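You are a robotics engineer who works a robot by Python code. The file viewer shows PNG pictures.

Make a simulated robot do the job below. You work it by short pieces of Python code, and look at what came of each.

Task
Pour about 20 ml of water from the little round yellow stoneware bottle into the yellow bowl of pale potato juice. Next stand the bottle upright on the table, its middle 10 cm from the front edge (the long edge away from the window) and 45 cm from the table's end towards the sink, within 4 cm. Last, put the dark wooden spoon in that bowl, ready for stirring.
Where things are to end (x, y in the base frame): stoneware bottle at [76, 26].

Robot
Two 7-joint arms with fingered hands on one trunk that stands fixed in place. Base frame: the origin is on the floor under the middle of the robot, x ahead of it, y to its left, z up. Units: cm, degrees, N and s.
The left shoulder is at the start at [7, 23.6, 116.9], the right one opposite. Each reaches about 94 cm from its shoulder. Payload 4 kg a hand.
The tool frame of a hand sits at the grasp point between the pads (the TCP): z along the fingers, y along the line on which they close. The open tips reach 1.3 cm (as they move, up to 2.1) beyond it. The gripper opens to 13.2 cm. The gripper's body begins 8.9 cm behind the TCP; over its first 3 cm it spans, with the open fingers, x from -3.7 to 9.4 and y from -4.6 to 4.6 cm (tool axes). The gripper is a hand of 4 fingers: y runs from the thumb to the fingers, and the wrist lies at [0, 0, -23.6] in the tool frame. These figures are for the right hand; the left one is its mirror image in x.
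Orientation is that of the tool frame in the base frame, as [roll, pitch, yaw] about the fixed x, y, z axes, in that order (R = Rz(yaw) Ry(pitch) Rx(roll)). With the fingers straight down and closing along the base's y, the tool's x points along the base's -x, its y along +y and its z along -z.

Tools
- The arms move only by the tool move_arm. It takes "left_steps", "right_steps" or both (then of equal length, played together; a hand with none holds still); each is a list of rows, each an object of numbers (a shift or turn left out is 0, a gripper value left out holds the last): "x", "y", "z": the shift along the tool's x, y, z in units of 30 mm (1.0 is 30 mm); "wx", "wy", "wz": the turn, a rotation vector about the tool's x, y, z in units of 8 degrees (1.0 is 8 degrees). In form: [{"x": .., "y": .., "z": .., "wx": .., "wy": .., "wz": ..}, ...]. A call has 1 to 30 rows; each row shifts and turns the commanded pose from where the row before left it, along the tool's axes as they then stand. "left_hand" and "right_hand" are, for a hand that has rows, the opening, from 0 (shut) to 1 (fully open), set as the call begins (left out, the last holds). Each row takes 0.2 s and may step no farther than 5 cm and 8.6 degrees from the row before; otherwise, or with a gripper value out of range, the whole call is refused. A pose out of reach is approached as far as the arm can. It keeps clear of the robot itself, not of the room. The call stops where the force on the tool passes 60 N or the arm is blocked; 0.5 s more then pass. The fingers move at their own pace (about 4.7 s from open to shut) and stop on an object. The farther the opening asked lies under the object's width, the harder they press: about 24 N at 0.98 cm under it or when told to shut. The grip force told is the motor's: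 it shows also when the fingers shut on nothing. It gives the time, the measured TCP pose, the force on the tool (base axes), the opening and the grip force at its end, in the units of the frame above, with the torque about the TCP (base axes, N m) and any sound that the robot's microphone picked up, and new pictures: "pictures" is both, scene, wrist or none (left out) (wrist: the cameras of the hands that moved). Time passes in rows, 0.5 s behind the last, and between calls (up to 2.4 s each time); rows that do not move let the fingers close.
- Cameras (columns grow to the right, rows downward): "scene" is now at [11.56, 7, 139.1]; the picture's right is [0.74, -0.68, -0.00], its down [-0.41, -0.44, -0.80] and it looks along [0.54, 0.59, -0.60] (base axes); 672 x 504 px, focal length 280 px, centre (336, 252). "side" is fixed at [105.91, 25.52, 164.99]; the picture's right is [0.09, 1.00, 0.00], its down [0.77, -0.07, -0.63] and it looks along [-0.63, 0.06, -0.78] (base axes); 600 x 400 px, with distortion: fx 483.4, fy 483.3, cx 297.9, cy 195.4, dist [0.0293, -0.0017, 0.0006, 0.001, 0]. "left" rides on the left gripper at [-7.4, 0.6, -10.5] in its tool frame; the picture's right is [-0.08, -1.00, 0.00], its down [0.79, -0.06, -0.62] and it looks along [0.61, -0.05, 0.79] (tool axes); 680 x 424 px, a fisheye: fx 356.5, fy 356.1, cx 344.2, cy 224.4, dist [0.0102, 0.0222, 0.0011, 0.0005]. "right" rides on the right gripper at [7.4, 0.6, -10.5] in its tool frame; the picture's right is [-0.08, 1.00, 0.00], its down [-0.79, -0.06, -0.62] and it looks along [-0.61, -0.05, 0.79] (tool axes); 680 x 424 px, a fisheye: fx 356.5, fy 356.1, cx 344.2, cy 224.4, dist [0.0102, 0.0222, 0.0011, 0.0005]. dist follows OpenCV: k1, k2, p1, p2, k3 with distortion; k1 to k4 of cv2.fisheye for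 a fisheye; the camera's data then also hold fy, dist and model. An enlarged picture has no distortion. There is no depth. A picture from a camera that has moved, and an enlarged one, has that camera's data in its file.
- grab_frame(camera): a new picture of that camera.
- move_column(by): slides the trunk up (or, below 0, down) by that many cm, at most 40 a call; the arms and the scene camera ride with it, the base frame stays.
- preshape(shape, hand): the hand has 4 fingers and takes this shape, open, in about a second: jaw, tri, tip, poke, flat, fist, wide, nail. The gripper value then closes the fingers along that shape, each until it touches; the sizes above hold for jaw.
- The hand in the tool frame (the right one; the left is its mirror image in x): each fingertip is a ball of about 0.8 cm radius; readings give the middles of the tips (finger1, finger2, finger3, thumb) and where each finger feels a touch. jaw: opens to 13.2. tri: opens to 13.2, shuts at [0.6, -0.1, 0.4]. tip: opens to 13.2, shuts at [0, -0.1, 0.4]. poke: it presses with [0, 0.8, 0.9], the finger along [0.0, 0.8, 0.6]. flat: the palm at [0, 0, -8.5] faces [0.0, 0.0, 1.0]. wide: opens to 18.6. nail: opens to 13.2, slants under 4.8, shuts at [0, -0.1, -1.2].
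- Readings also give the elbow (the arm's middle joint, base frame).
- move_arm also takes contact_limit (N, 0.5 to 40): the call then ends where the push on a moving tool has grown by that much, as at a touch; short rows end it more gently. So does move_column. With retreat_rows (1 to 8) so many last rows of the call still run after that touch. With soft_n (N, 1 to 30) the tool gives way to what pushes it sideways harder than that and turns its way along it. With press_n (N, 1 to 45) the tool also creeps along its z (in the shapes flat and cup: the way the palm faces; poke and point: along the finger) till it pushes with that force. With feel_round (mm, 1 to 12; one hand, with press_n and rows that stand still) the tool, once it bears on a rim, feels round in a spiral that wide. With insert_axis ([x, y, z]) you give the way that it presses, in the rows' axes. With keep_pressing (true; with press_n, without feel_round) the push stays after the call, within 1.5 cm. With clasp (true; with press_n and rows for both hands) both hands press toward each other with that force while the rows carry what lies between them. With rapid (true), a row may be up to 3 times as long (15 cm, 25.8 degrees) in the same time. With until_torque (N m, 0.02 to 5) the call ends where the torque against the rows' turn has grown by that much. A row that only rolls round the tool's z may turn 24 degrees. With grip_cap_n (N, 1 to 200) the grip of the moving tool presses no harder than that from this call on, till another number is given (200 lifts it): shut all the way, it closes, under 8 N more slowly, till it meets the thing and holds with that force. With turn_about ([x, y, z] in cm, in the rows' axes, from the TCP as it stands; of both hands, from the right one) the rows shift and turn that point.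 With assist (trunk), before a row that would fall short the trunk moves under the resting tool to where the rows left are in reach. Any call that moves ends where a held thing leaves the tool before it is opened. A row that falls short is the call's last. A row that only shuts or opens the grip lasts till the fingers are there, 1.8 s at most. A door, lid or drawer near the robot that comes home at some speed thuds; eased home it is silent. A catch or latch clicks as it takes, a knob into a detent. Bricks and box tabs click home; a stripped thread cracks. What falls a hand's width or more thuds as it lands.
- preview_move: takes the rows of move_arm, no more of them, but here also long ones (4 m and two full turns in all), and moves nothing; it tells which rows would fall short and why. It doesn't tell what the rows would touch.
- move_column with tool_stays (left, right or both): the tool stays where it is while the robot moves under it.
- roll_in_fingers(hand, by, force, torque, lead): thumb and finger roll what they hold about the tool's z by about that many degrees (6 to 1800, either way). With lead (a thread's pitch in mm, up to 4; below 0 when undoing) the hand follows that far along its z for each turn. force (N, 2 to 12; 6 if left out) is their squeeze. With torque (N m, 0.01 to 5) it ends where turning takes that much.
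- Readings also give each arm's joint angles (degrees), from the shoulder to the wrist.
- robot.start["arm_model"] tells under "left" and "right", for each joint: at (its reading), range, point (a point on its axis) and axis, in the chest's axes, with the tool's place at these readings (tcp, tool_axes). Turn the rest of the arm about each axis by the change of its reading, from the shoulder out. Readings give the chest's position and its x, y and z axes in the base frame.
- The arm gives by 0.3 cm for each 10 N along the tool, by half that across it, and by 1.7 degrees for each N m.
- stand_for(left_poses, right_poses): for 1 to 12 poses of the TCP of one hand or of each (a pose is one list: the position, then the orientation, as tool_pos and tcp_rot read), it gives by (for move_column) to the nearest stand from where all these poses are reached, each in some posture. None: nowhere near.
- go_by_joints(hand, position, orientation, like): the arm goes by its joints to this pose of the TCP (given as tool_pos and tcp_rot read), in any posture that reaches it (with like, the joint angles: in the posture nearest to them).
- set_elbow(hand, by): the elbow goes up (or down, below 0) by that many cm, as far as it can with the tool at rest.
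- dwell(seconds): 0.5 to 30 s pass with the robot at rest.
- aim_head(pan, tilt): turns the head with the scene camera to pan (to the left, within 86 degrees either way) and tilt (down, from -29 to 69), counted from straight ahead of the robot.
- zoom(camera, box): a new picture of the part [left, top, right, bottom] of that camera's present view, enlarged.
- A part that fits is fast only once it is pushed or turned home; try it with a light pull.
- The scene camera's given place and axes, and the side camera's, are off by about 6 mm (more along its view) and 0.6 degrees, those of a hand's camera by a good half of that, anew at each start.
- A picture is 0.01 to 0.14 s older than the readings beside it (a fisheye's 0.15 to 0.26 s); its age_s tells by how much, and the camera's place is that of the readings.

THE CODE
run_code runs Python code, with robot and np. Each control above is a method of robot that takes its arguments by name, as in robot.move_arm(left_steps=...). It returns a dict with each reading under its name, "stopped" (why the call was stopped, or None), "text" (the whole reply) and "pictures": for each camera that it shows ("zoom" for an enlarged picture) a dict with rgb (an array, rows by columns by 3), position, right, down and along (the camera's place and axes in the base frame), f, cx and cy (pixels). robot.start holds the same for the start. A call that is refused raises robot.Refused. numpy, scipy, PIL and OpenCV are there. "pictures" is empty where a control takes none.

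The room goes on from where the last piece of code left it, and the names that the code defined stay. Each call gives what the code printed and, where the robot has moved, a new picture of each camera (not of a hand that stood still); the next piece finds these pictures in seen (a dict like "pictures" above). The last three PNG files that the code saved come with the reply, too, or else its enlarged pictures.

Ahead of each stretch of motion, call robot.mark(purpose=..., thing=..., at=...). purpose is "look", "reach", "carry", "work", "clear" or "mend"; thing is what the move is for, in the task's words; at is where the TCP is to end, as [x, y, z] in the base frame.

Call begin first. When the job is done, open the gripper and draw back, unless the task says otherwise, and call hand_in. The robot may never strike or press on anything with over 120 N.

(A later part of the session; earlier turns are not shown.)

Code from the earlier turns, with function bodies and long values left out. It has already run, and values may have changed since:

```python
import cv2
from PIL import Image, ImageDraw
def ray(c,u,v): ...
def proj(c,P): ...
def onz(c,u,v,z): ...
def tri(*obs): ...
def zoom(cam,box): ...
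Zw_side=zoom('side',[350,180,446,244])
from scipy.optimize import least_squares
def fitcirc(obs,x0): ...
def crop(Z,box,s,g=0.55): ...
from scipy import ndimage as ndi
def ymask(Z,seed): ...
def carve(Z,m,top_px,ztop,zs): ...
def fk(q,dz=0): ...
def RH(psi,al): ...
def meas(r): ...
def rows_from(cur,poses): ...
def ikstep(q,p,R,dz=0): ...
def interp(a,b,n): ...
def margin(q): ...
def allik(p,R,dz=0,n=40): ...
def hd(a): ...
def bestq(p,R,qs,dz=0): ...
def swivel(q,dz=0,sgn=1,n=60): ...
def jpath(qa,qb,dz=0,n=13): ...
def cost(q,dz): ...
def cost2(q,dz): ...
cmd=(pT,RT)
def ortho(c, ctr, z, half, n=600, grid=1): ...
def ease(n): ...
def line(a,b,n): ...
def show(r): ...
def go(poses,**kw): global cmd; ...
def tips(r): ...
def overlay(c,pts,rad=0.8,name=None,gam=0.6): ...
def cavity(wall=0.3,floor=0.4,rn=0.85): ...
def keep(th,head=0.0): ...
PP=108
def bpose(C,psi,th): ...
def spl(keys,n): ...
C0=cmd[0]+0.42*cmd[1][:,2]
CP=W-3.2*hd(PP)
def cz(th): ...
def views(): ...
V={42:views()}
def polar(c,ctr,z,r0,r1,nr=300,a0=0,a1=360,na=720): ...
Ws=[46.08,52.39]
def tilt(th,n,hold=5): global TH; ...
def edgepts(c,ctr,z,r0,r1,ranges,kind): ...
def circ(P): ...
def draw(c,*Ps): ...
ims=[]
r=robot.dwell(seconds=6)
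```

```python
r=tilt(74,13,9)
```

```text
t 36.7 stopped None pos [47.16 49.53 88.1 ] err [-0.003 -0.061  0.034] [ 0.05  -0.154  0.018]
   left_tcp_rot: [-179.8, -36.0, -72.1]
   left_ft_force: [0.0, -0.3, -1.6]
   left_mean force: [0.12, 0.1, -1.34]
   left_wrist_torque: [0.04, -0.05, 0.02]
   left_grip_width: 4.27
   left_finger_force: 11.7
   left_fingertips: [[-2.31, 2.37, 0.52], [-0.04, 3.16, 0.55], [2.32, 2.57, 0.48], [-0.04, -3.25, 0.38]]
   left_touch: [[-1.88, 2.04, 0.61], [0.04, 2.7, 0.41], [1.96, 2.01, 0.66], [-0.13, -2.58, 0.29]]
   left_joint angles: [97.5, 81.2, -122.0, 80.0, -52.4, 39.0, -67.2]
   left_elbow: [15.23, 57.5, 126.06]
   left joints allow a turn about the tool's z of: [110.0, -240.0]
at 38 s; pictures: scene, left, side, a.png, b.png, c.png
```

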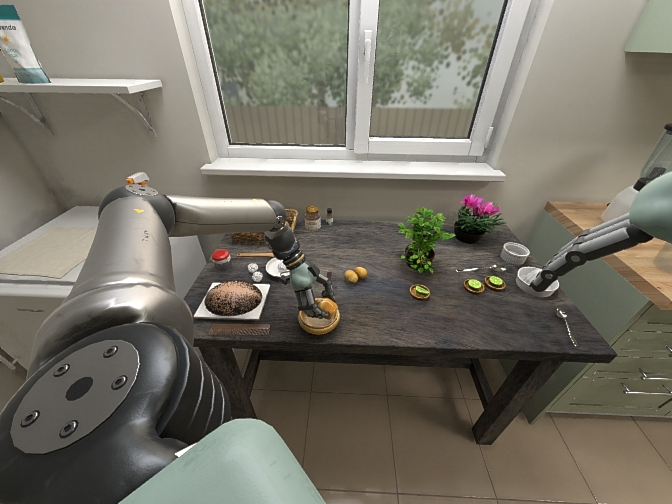

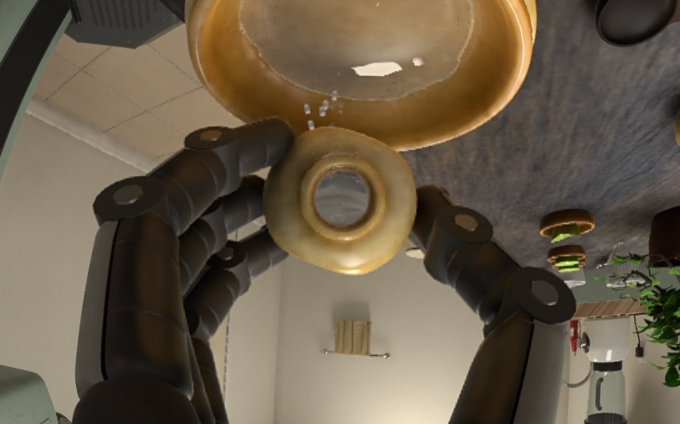

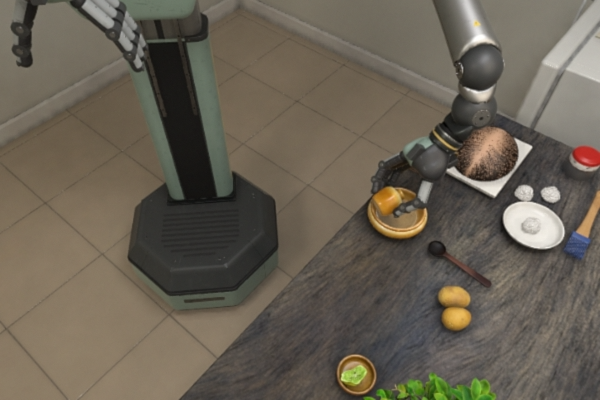

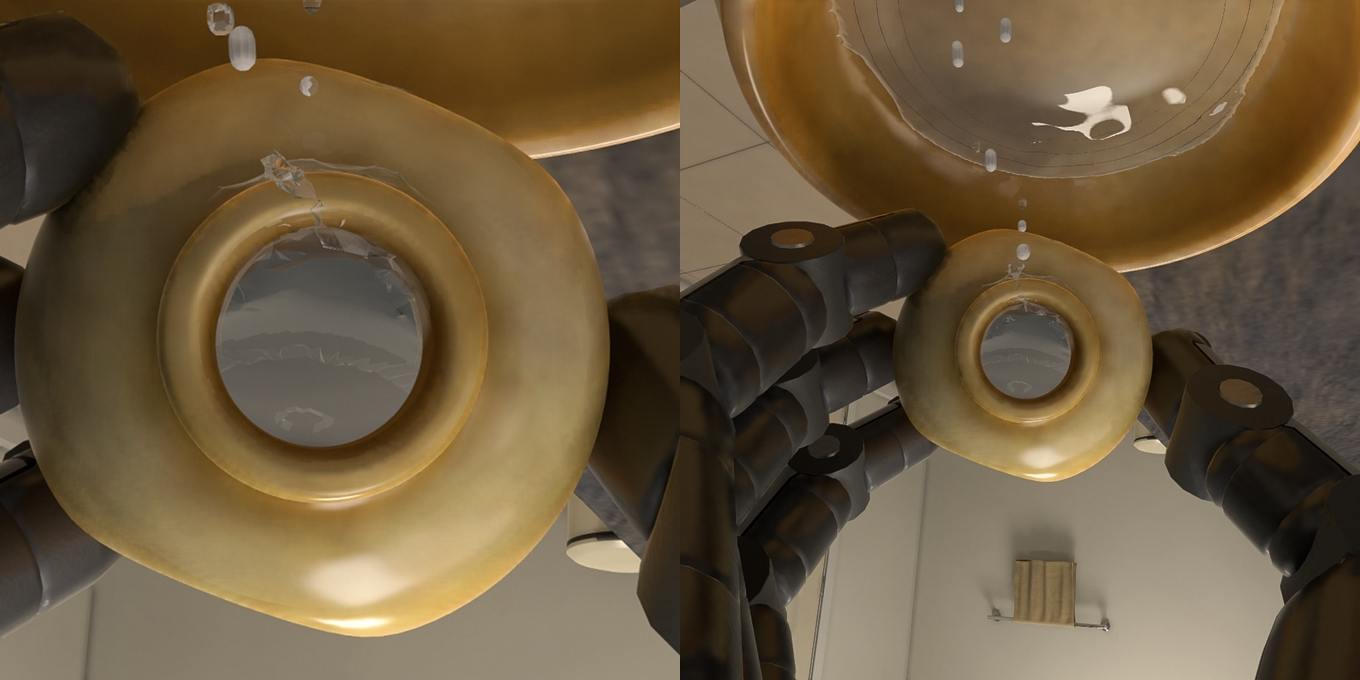

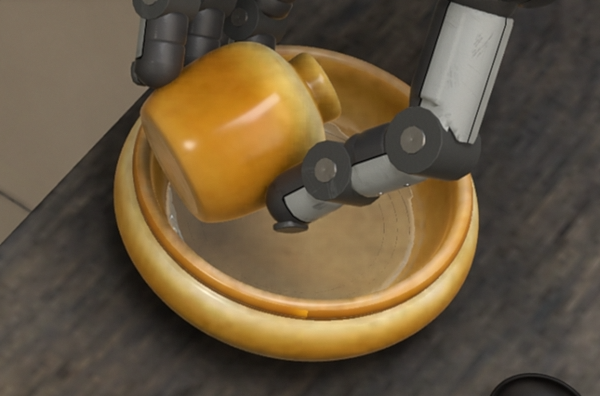

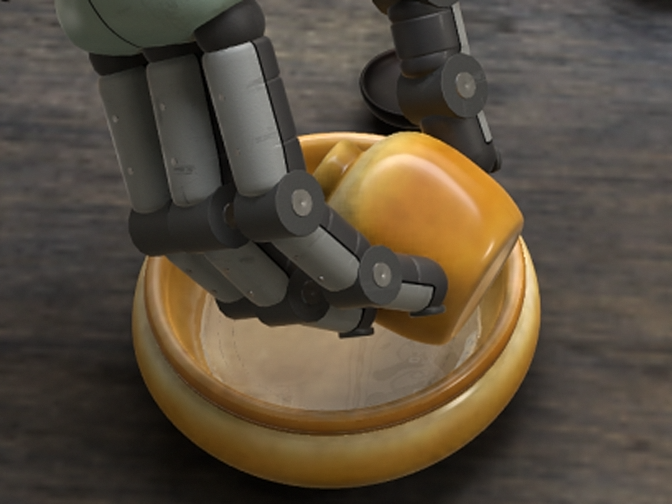

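```python
V['74b']=views();V['74b']['bowl']=zoom('left',[170,0,550,230])
def rimfit(c,ranges):
    # silhouette of the rim, taken as a torus (major 5.55, minor 0.33) -> centre x,y,z
    P=edgepts(c,[46.45,52.1],83.8,5.5,6.8,ranges,'edge');o=np.array(c['position']);D=P-o;D/=np.linalg.norm(D,axis=1)[:,None]
    return P,D
def wall(c,ctr,a0=150,a1=450,z0=81.0,z1=84.6,s=100):
    zs=np.arange(z1,z0,-1/s);an=np.radians(np.arange(a0,a1,0.25));A,Zz=np.meshgrid(an,zs);Rr=4.39+0.43*(Zz-81.85)
    P=np.c_[(ctr[0]+Rr*np.cos(A)).ravel(),(ctr[1]+Rr*np.sin(A)).ravel(),Zz.ravel()]
    uv=proj(c,P).astype(np.float32).reshape(len(zs),len(an),2)
    im=cv2.remap(np.ascontiguousarray(c['rgb']),uv[...,0],uv[...,1],cv2.INTER_LINEAR)
    for z in (81.5,82,84):
        im[int(round((z1-z)*s)),::12]=(0,255,255)
    return im
Wl=[46.46,52.12]
Image.fromarray(np.vstack([wall(c,Wl) for c in (V[62]['w'],V['62c']['bowl'],V['74b']['bowl'])])).save('a.png')
Image.fromarray(np.vstack([wall(c,Ws,0,300,81,82.6) for c in (V[42]['side'],V['62c']['side'],V['74b']['side'])])).save('b.png')
Image.fromarray(np.hstack([V['74b']['m']['rgb'],V['74b']['bowl']['rgb']])).save('c.png')
```

```text
at 39 s; pictures: a.png, b.png, c.png
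```

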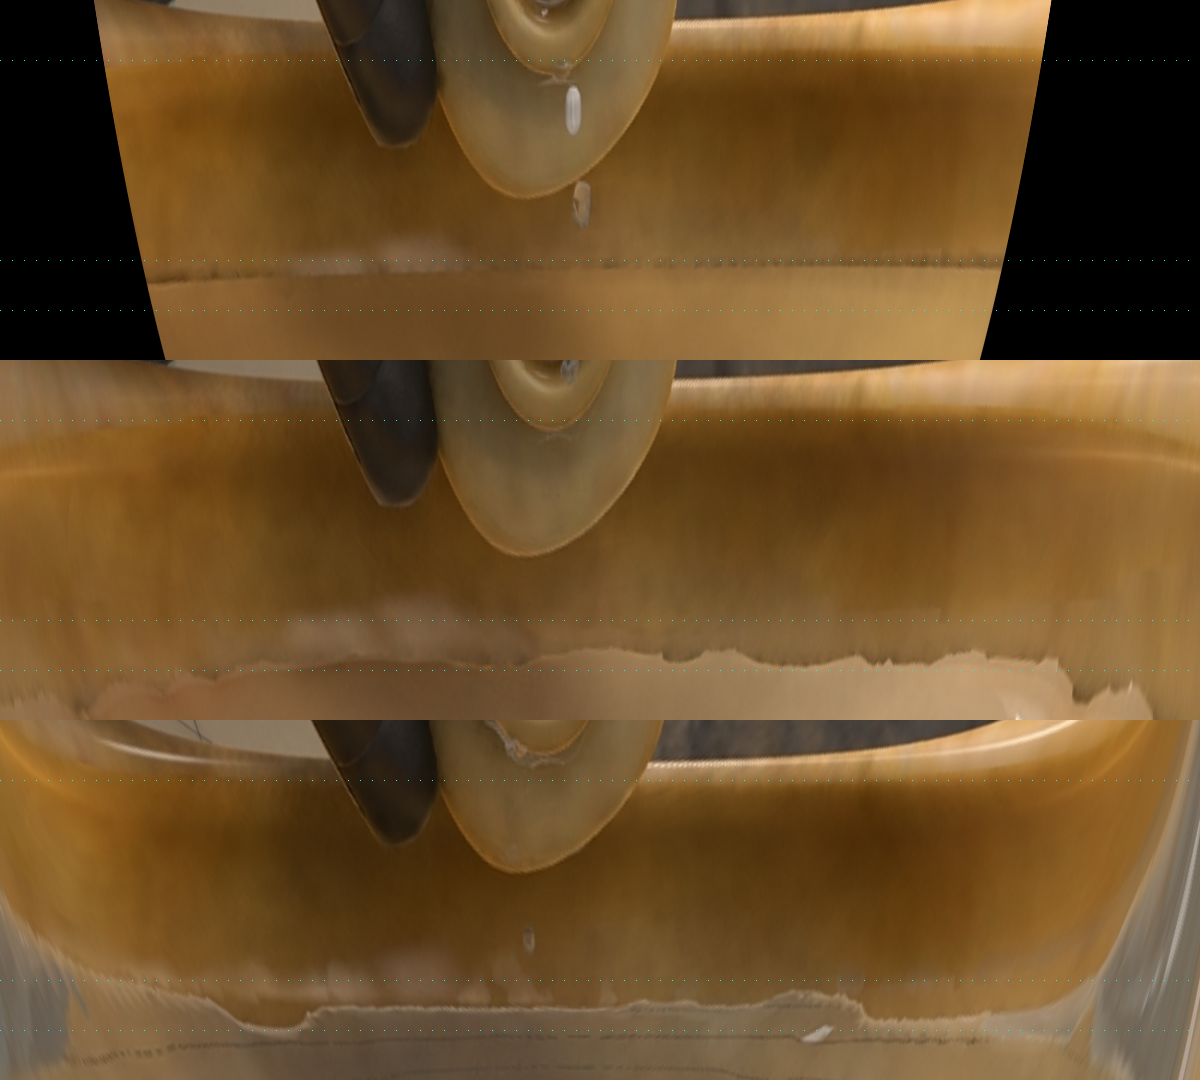

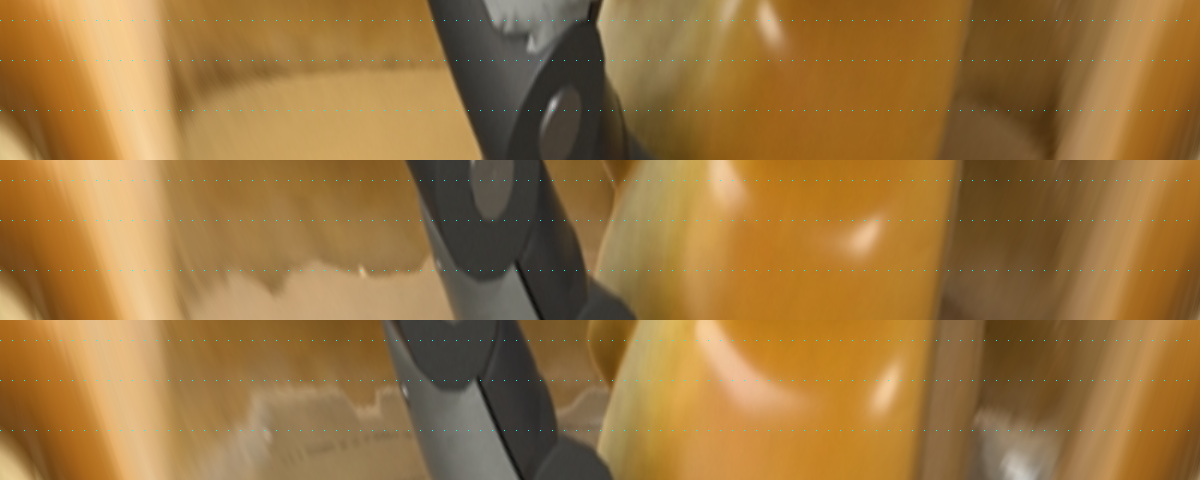

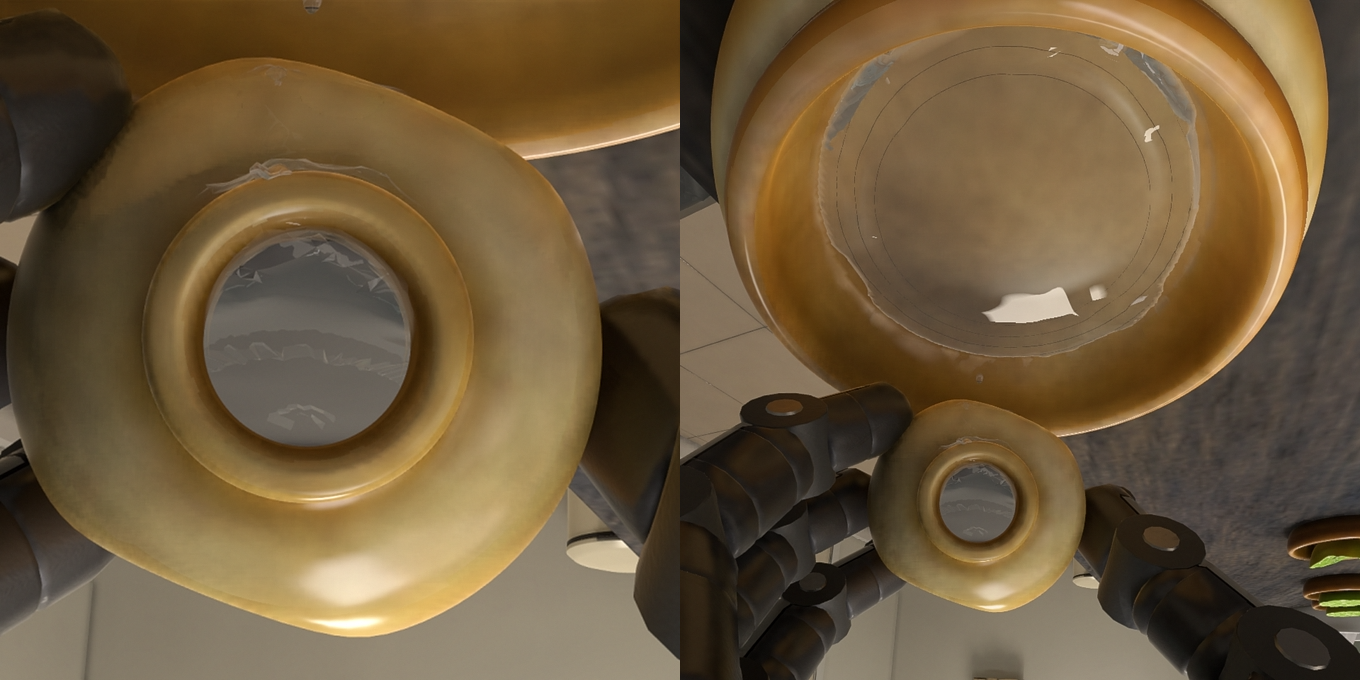

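```python
def enh(im):
    a=im.astype(float);g=np.log(a+8);g=ndi.gaussian_filter(g,(2,2,0))-ndi.gaussian_filter(g,(25,25,0))
    return np.clip(128+g*1400,0,255).astype(np.uint8)
Image.fromarray(np.vstack([enh(wall(c,Wl)) for c in (V[42]['bowl'],V['62c']['w'],V['74b']['w'])])).save('a.png')
ims=[cv2.resize(c['rgb'][95:165,300:370],(400,400),interpolation=cv2.INTER_CUBIC) for c in (Zw_side,V['62c']['side'],V['74b']['side'])]
ims2=[cv2.resize(c['rgb'][165:305,320:460],(400,400),interpolation=cv2.INTER_CUBIC) for c in (Zw_side,V['62c']['side'],V['74b']['side'])]
Image.fromarray(np.vstack([np.hstack(ims),np.hstack(ims2)])).save('b.png')
print(V['62c']['w']['position'],V['74b']['w']['position'])
```

```text
[43.23 59.8  94.97] [42.75 61.16 92.05]
at 39 s; pictures: a.png, b.png
```

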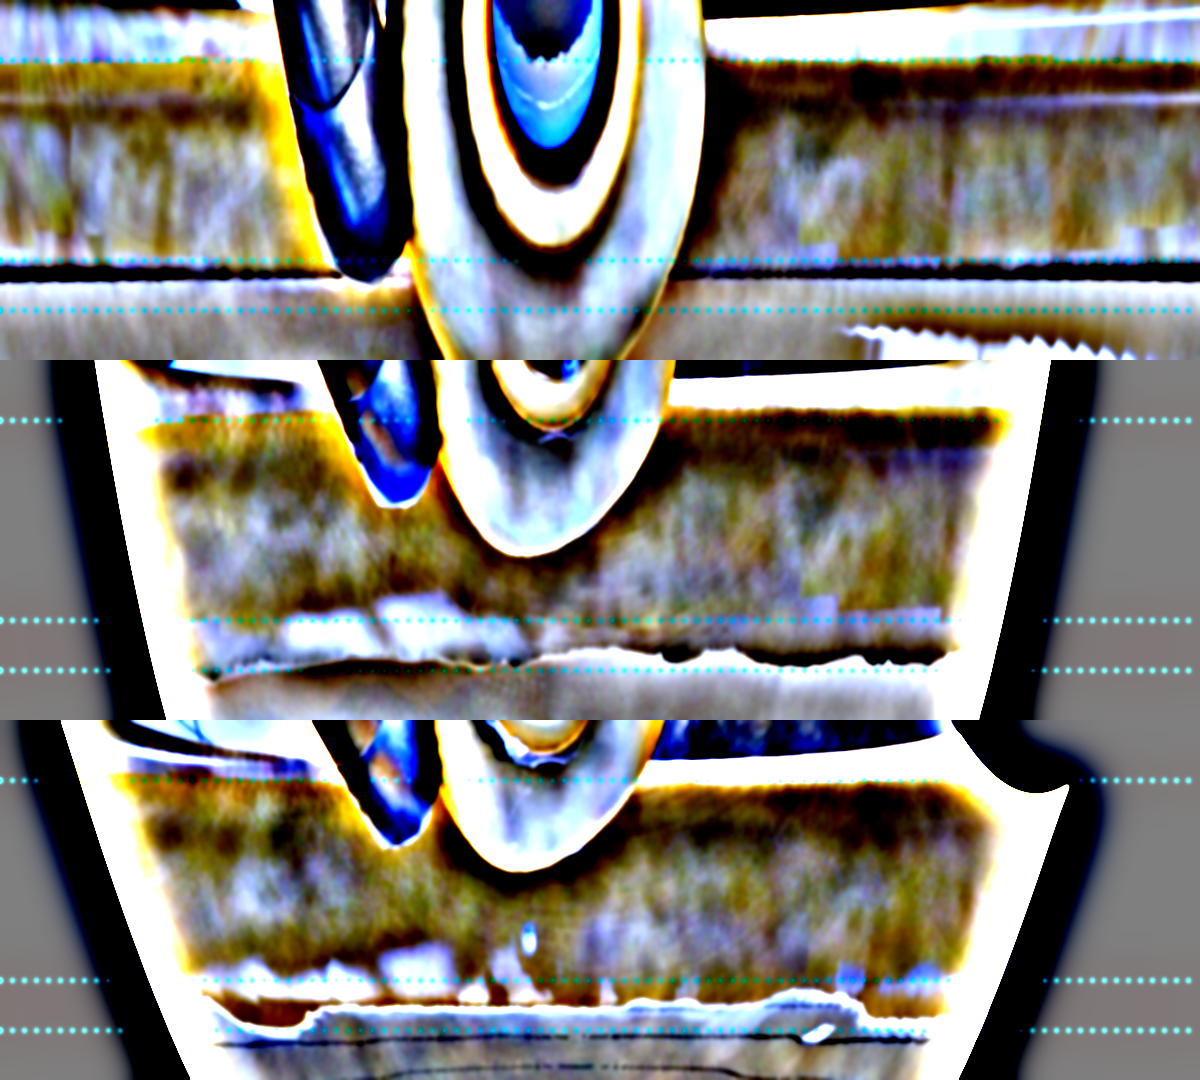

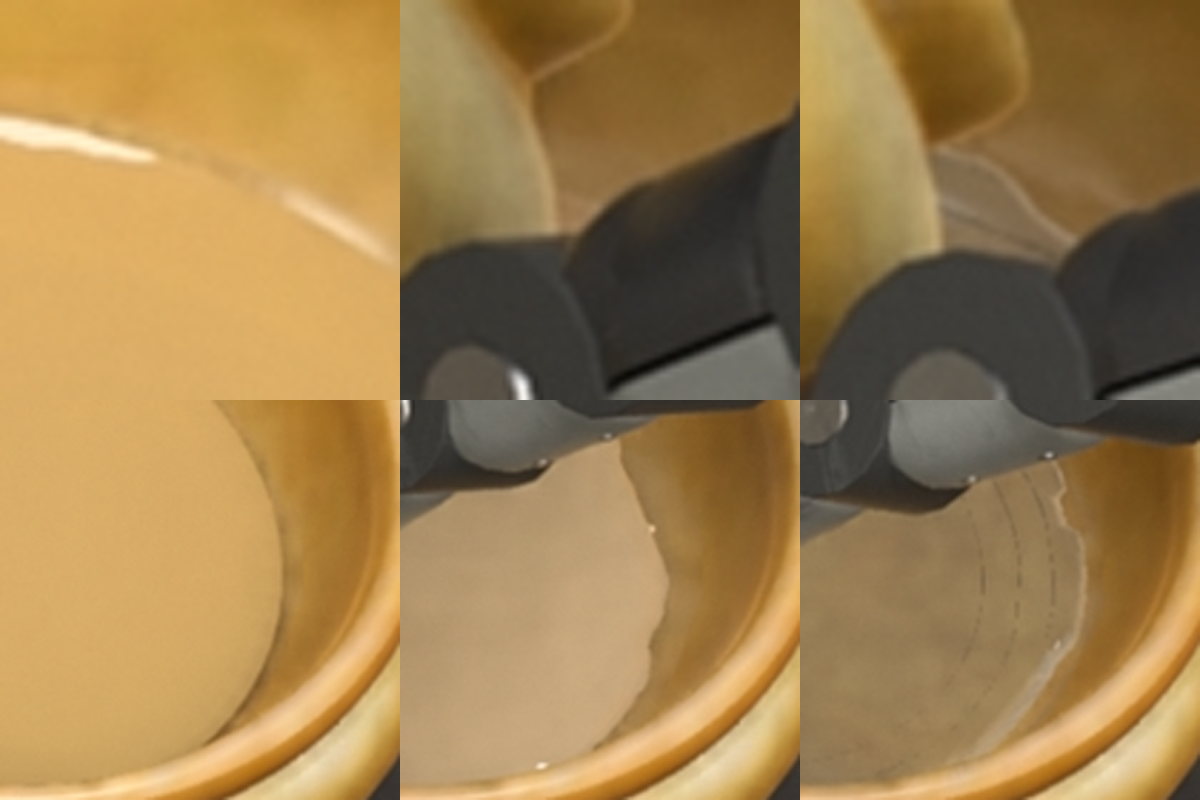

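```python
r=tilt(78,5,12)
V[78]['bowl']=zoom('left',[170,0,550,230])
Image.fromarray(np.vstack([wall(c,Wl) for c in (V['62c']['bowl'],V['74b']['bowl'],V[78]['bowl'])])).save('c.png')
```

```text
t 42.3 stopped None pos [47.2  49.61 88.08] err [ 0.045 -0.003  0.078] [ 0.095  0.031 -0.2  ]
   left_tcp_rot: [-180.0, -39.9, -72.2]
   left_ft_force: [0.4, 0.6, -0.9]
   left_mean force: [0.02, 0.05, -1.02]
   left_wrist_torque: [0.02, 0.02, 0.01]
   left_grip_width: 4.35
   left_finger_force: 11.7
   left_fingertips: [[-2.23, 2.53, 0.61], [0.05, 3.3, 0.44], [2.32, 2.57, 0.48], [-0.01, -3.19, 0.38]]
   left_touch: [[-1.92, 2.04, 0.55], [0.06, 2.69, 0.55], [2.07, 2.05, 0.65], [-0.03, -2.45, 0.31]]
   left_joint angles: [95.3, 80.8, -122.1, 77.4, -49.6, 44.3, -67.8]
   left_elbow: [15.46, 57.34, 126.15]
   left joints allow a turn about the tool's z of: [110.0, -240.0]
at 43 s; pictures: scene, left, side, a.png, b.png, c.png
```

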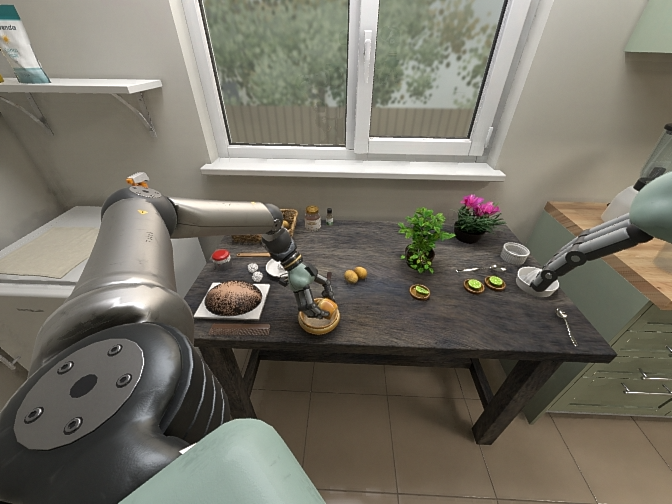

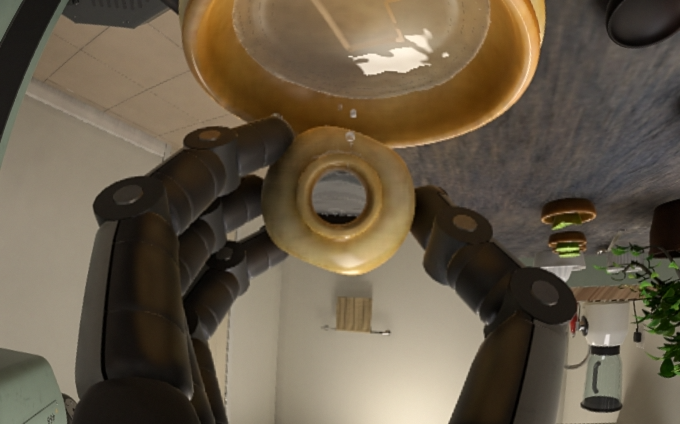

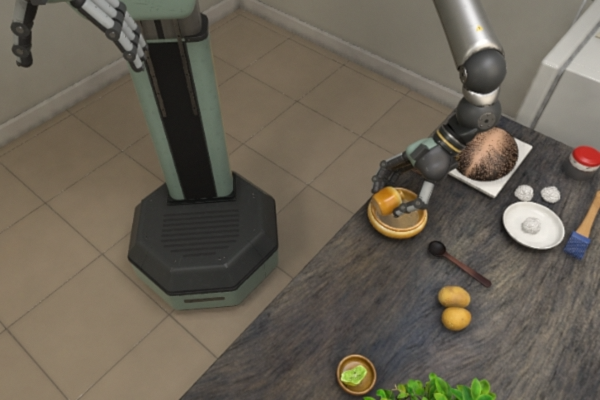

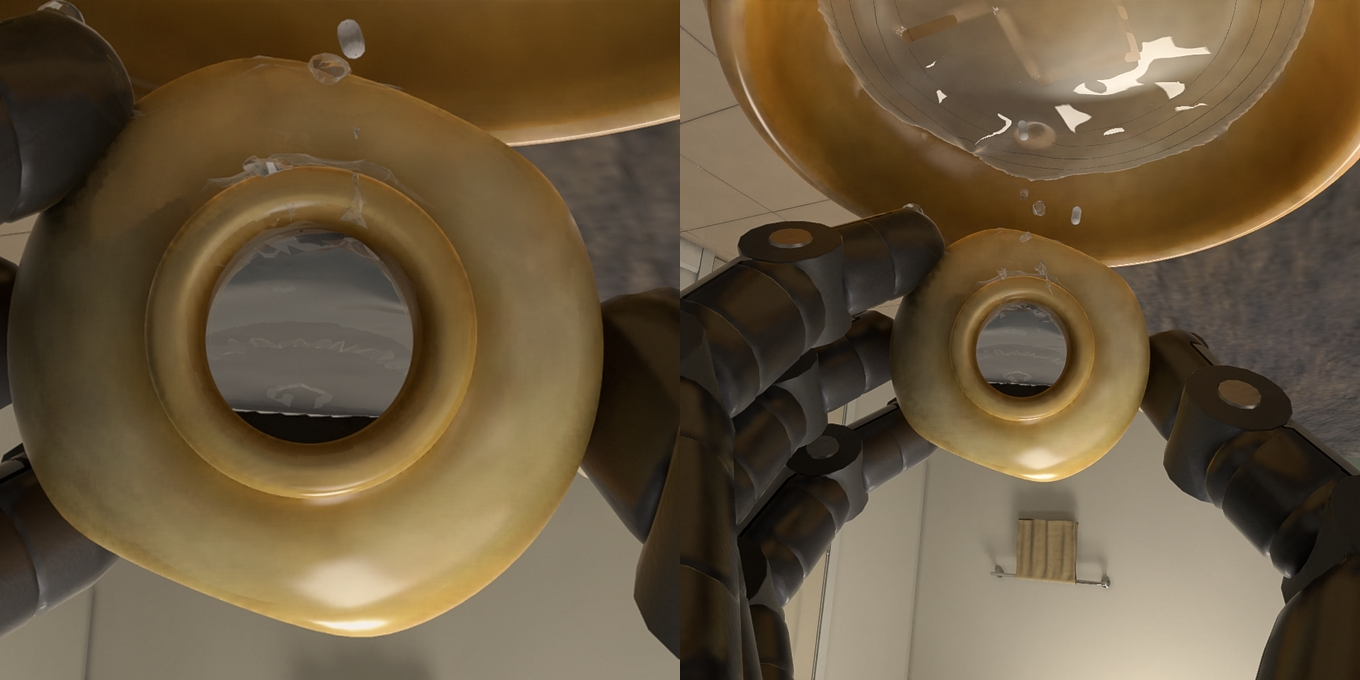

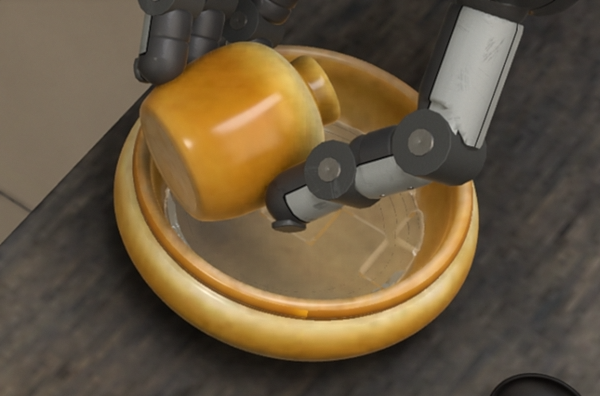

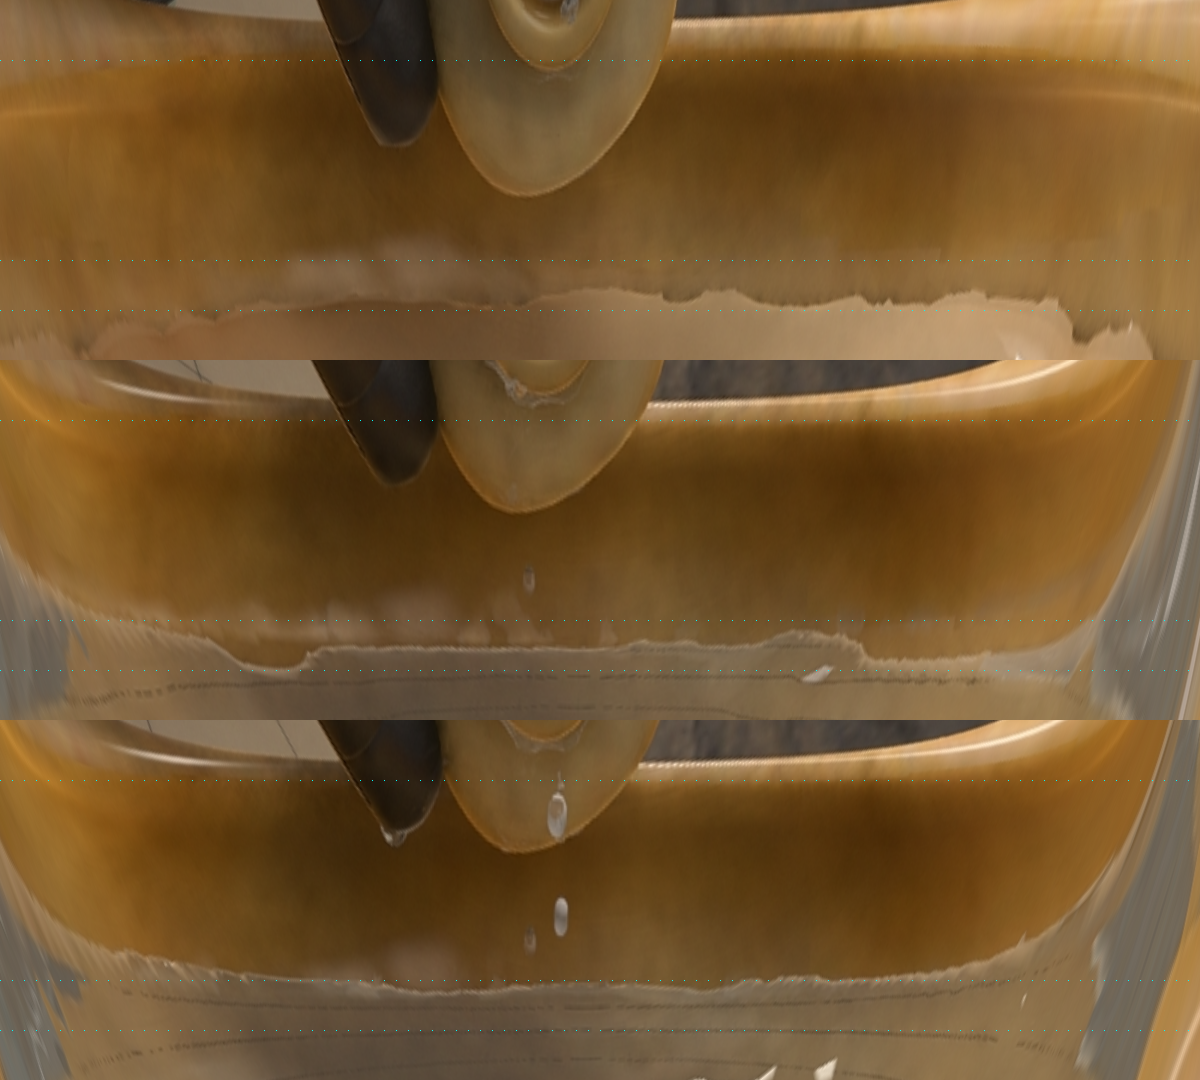

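```python
keys=[[0,CP[0],CP[1],cz(78),PP,78],[0.55,CP[0]-0.2,CP[1]+0.5,88.8,PP-8,36],[1,CP[0],CP[1]+0.9,88.8,PP-28,0]]
poses=[bpose(k[:3],k[3],k[4]) for k in spl(keys,17)]
GOAL=np.array([76.,26.,C0[2]])
keys2=[keys[-1][:],[0.45,61,38.5,88.8,55,0],[0.8,73.5,28,87.0,34,0],[1,76,26,C0[2]+1.2,30,0]];keys2[0][0]=0
poses2=[bpose(k[:3],k[3],k[4]) for k in spl(keys2,20)]
t=robot.preview_move(left_steps=rows_from(cmd,poses+poses2[1::2]))['text'];print(t)
if t.startswith('every'):
    robot.mark(purpose='work',thing='end the pour, stoneware bottle upright over the bowl',at=[float(v) for v in poses[-1][0]])
    r=go(poses)
    V['up']=views()
```

```text
every row is in reach
left fingertips at the last pose, as now bent (base frame): [[76.4, 29.1, 85.1], [74.4, 28.9, 83.8], [73.2, 27.4, 82.4], [77.6, 23.2, 84.0]]
t 47.7 stopped None pos [47.33 49.97 89.13] err [ 0.136 -0.032 -0.001] [ 0.014  0.078 -0.038]
   left_tcp_rot: [179.9, 38.0, -100.1]
   left_ft_force: [-1.1, 0.2, -1.3]
   left_wrist_torque: [0.04, -0.01, 0.0]
   left_grip_width: 4.26
   left_finger_force: 12.1
   left_fingertips: [[-2.28, 2.47, 0.59], [0.05, 3.3, 0.44], [2.32, 2.57, 0.48], [-0.01, -3.19, 0.38]]
   left_touch: [[-1.9, 2.01, 0.54], [0.01, 2.74, 0.37], [1.98, 2.14, 0.71], [-0.09, -2.51, 0.27]]
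   left_joint angles: [105.3, 51.0, -135.1, 108.1, -84.0, -27.5, -39.8]
   left_elbow: [30.03, 49.32, 130.7]
   left joints allow a turn about the tool's z of: [130.0, -210.0]
at 48 s; pictures: scene, left, side, a.png, b.png, c.png
```

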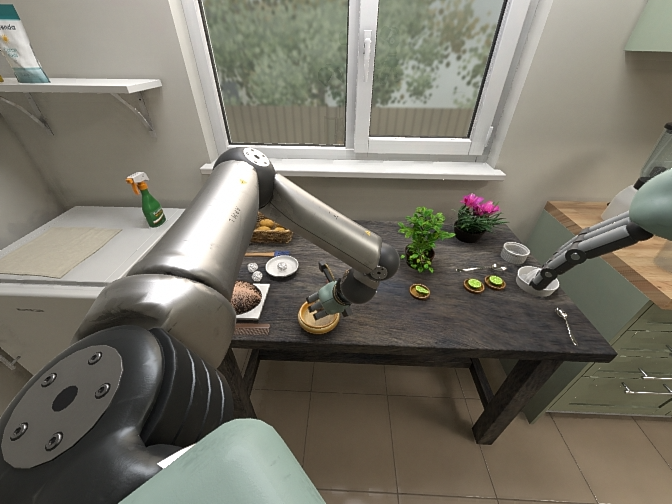

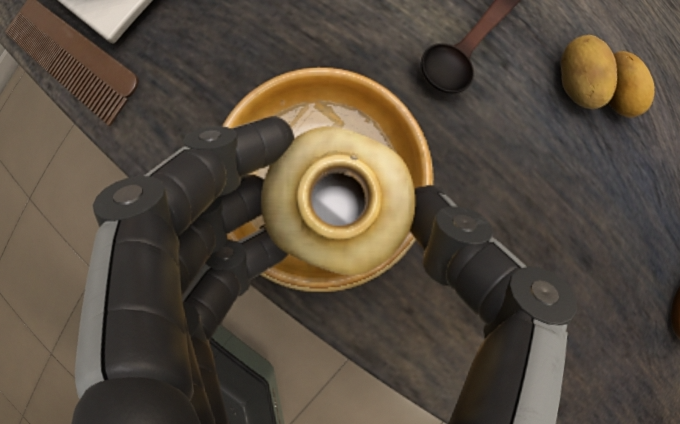

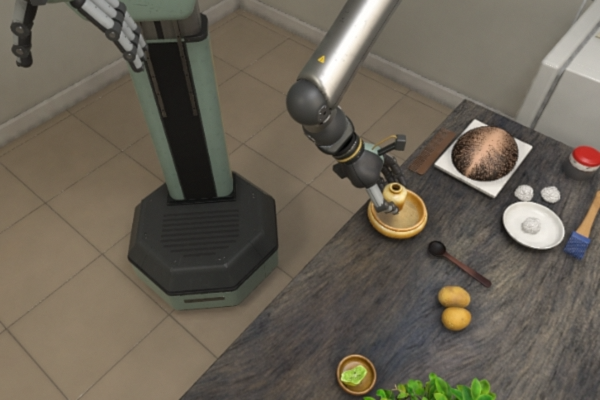

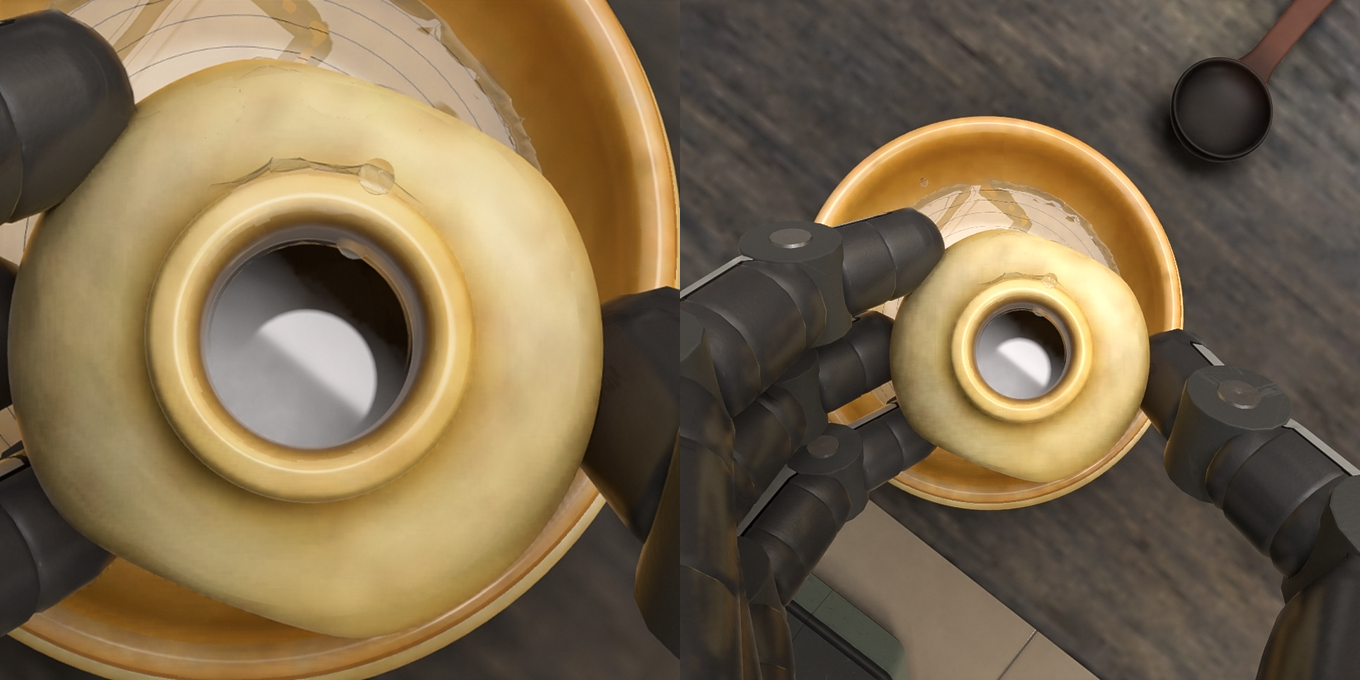

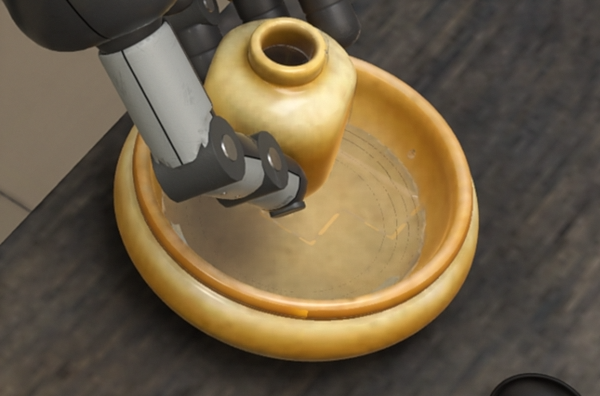

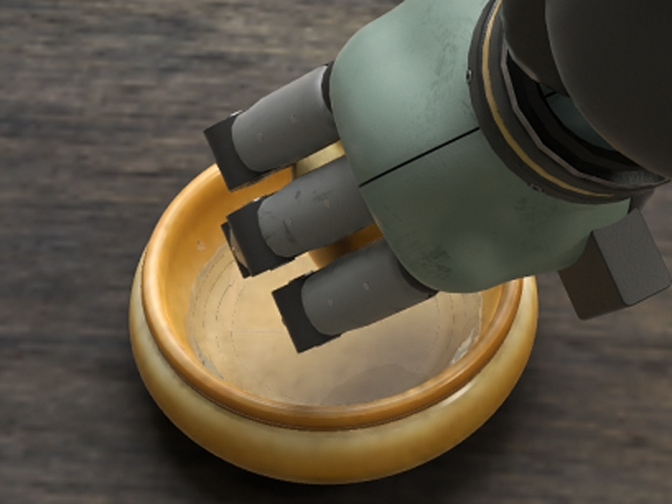

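```python
Lsp=zoom('left',[410,0,530,105]);S5=dict(seen)
robot.mark(purpose='carry',thing='little round yellow stoneware bottle',at=[float(v) for v in bpose(GOAL,30,0)[0]])
r=go(poses2)
Zw2=zoom('side',[350,180,446,244]);Zw2s=zoom('scene',[285,285,353,336])
Image.fromarray(np.hstack([Zw_side['rgb'],Zw2['rgb']])).save('a.png')
Image.fromarray(np.vstack([wall(c,Ws,0,300,81,84.6) for c in (Zw_side,Zw2)])).save('b.png')
Image.fromarray(Zw2s['rgb']).save('c.png')
```

```text
t 53.0 stopped None pos [75.77 25.9  84.13] err [-0.006  0.029 -0.125] [-0.168  0.134 -0.161]
   left_tcp_rot: [-179.9, 37.8, -150.1]
   left_ft_force: [-1.3, 0.2, -2.6]
   left_wrist_torque: [0.03, -0.03, -0.01]
   left_grip_width: 4.28
   left_finger_force: 12.6
   left_fingertips: [[-2.32, 2.47, 0.52], [-0.05, 3.21, 0.47], [2.31, 2.5, 0.47], [-0.08, -3.32, 0.41]]
   left_touch: [[-1.91, 2.03, 0.58], [0.01, 2.58, 0.36], [2.01, 2.05, 0.66], [-0.1, -2.58, 0.26]]
   left_joint angles: [88.7, 18.8, -123.5, 64.4, -51.2, -24.5, -101.1]
   left_elbow: [40.49, 32.37, 124.86]
   left joints allow a turn about the tool's z of: [80.0, -360.0]
at 53 s; pictures: scene, left, side, a.png, b.png, c.png
```

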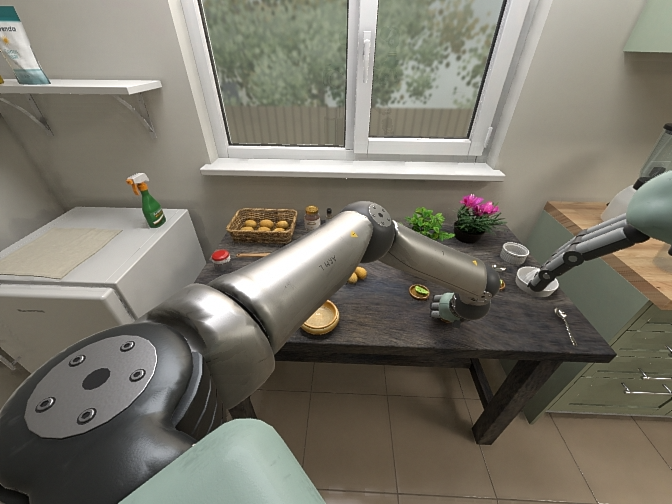

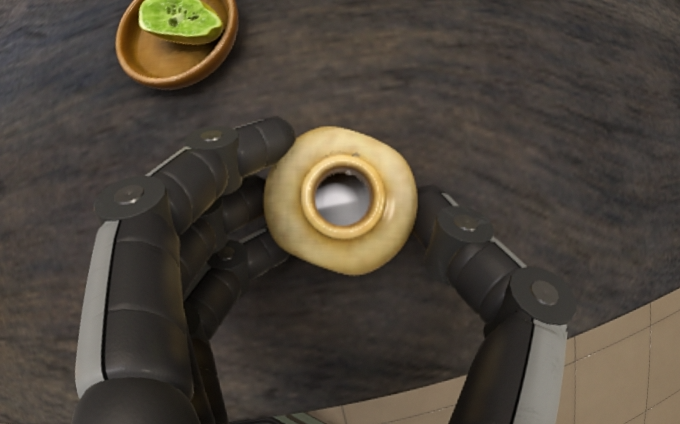

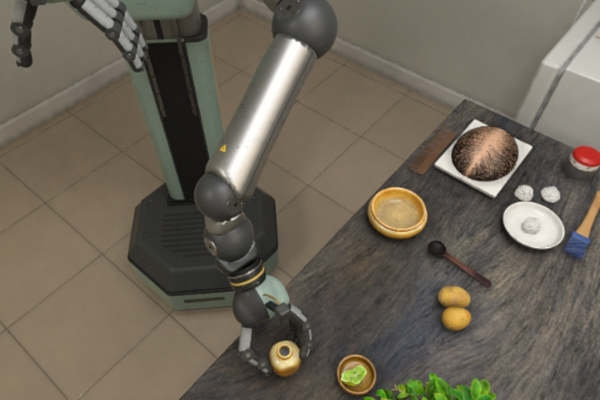

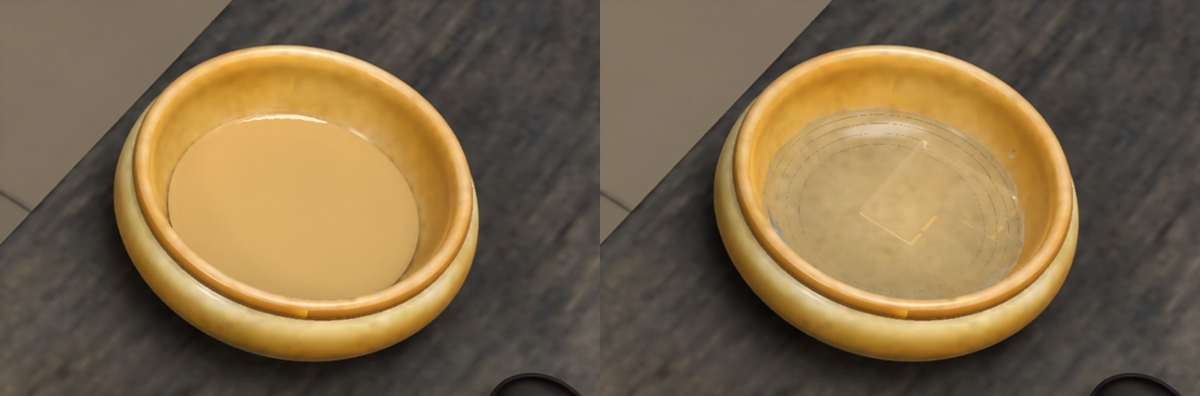

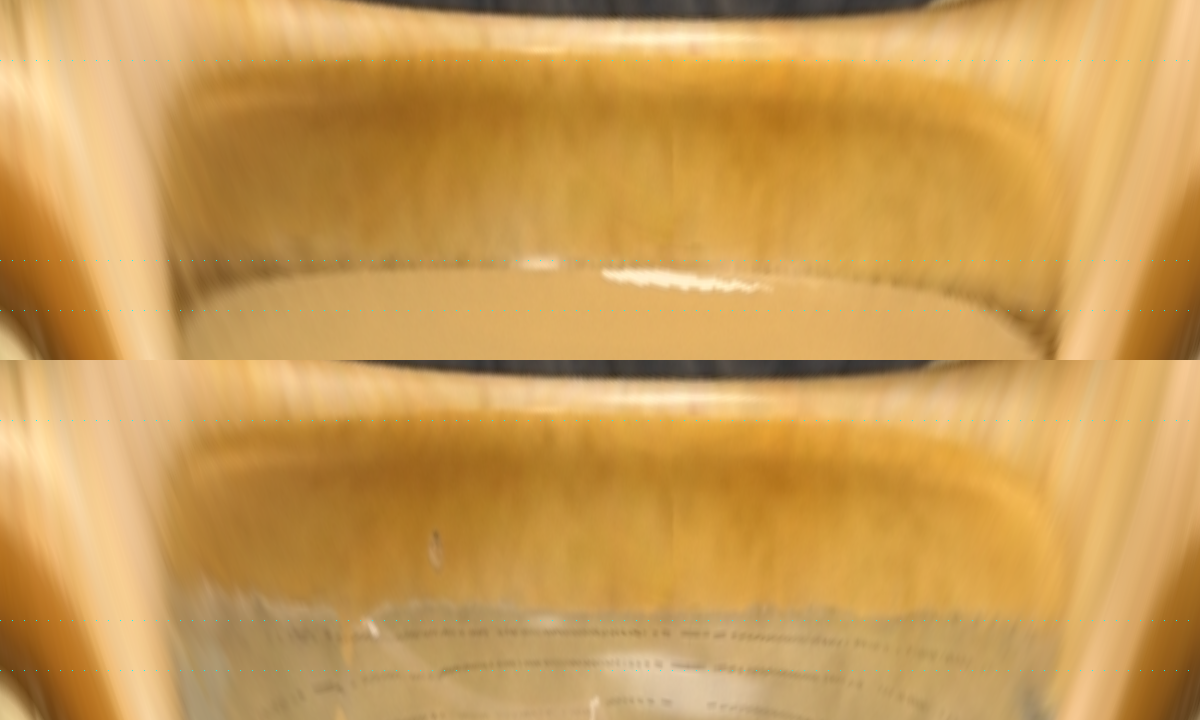

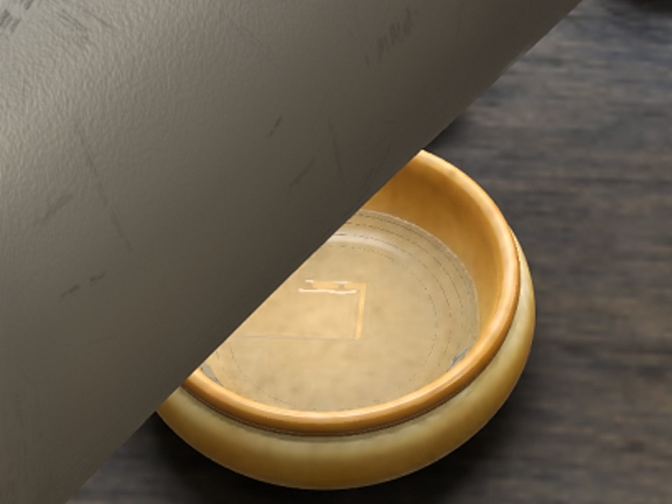

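```python
pl=bpose(GOAL+[0,0,-0.12],30,0)
r=go(line(cmd,pl,6)+[pl]*2,contact_limit=3)
```

```text
t 55.0 stopped stopped in row 7 (left hand): the force on the tool changed by as much as was asked; the commanded pose now lies on the row's line, as far along as the tool got pos [75.86 25.89 83.14] err [0.084 0.019 0.205] [-0.15  0.26 -0.1 ]
   left_tcp_rot: [180.0, 37.7, -150.1]
   left_ft_force: [-0.5, 0.6, 1.3]
   left_wrist_torque: [0.03, 0.0, 0.01]
   left_grip_width: 4.28
   left_finger_force: 12.4
   left_fingertips: [[-2.32, 2.47, 0.52], [-0.05, 3.21, 0.47], [2.31, 2.5, 0.47], [-0.08, -3.32, 0.41]]
   left_touch: [[-1.85, 2.02, 0.61], [-0.06, 2.63, 0.41], [1.97, 2.01, 0.75], [-0.09, -2.62, 0.24]]
   left_joint angles: [87.5, 18.2, -123.9, 63.0, -50.1, -24.5, -101.5]
   left_elbow: [40.85, 31.95, 123.41]
   left joints allow a turn about the tool's z of: [80.0, -360.0]
   stopped in row 7 (left hand): the force on the tool changed by as much as was asked; the commanded pose now lies on the row's line, as far along as the tool got
at 55 s; pictures: scene, left, side
```

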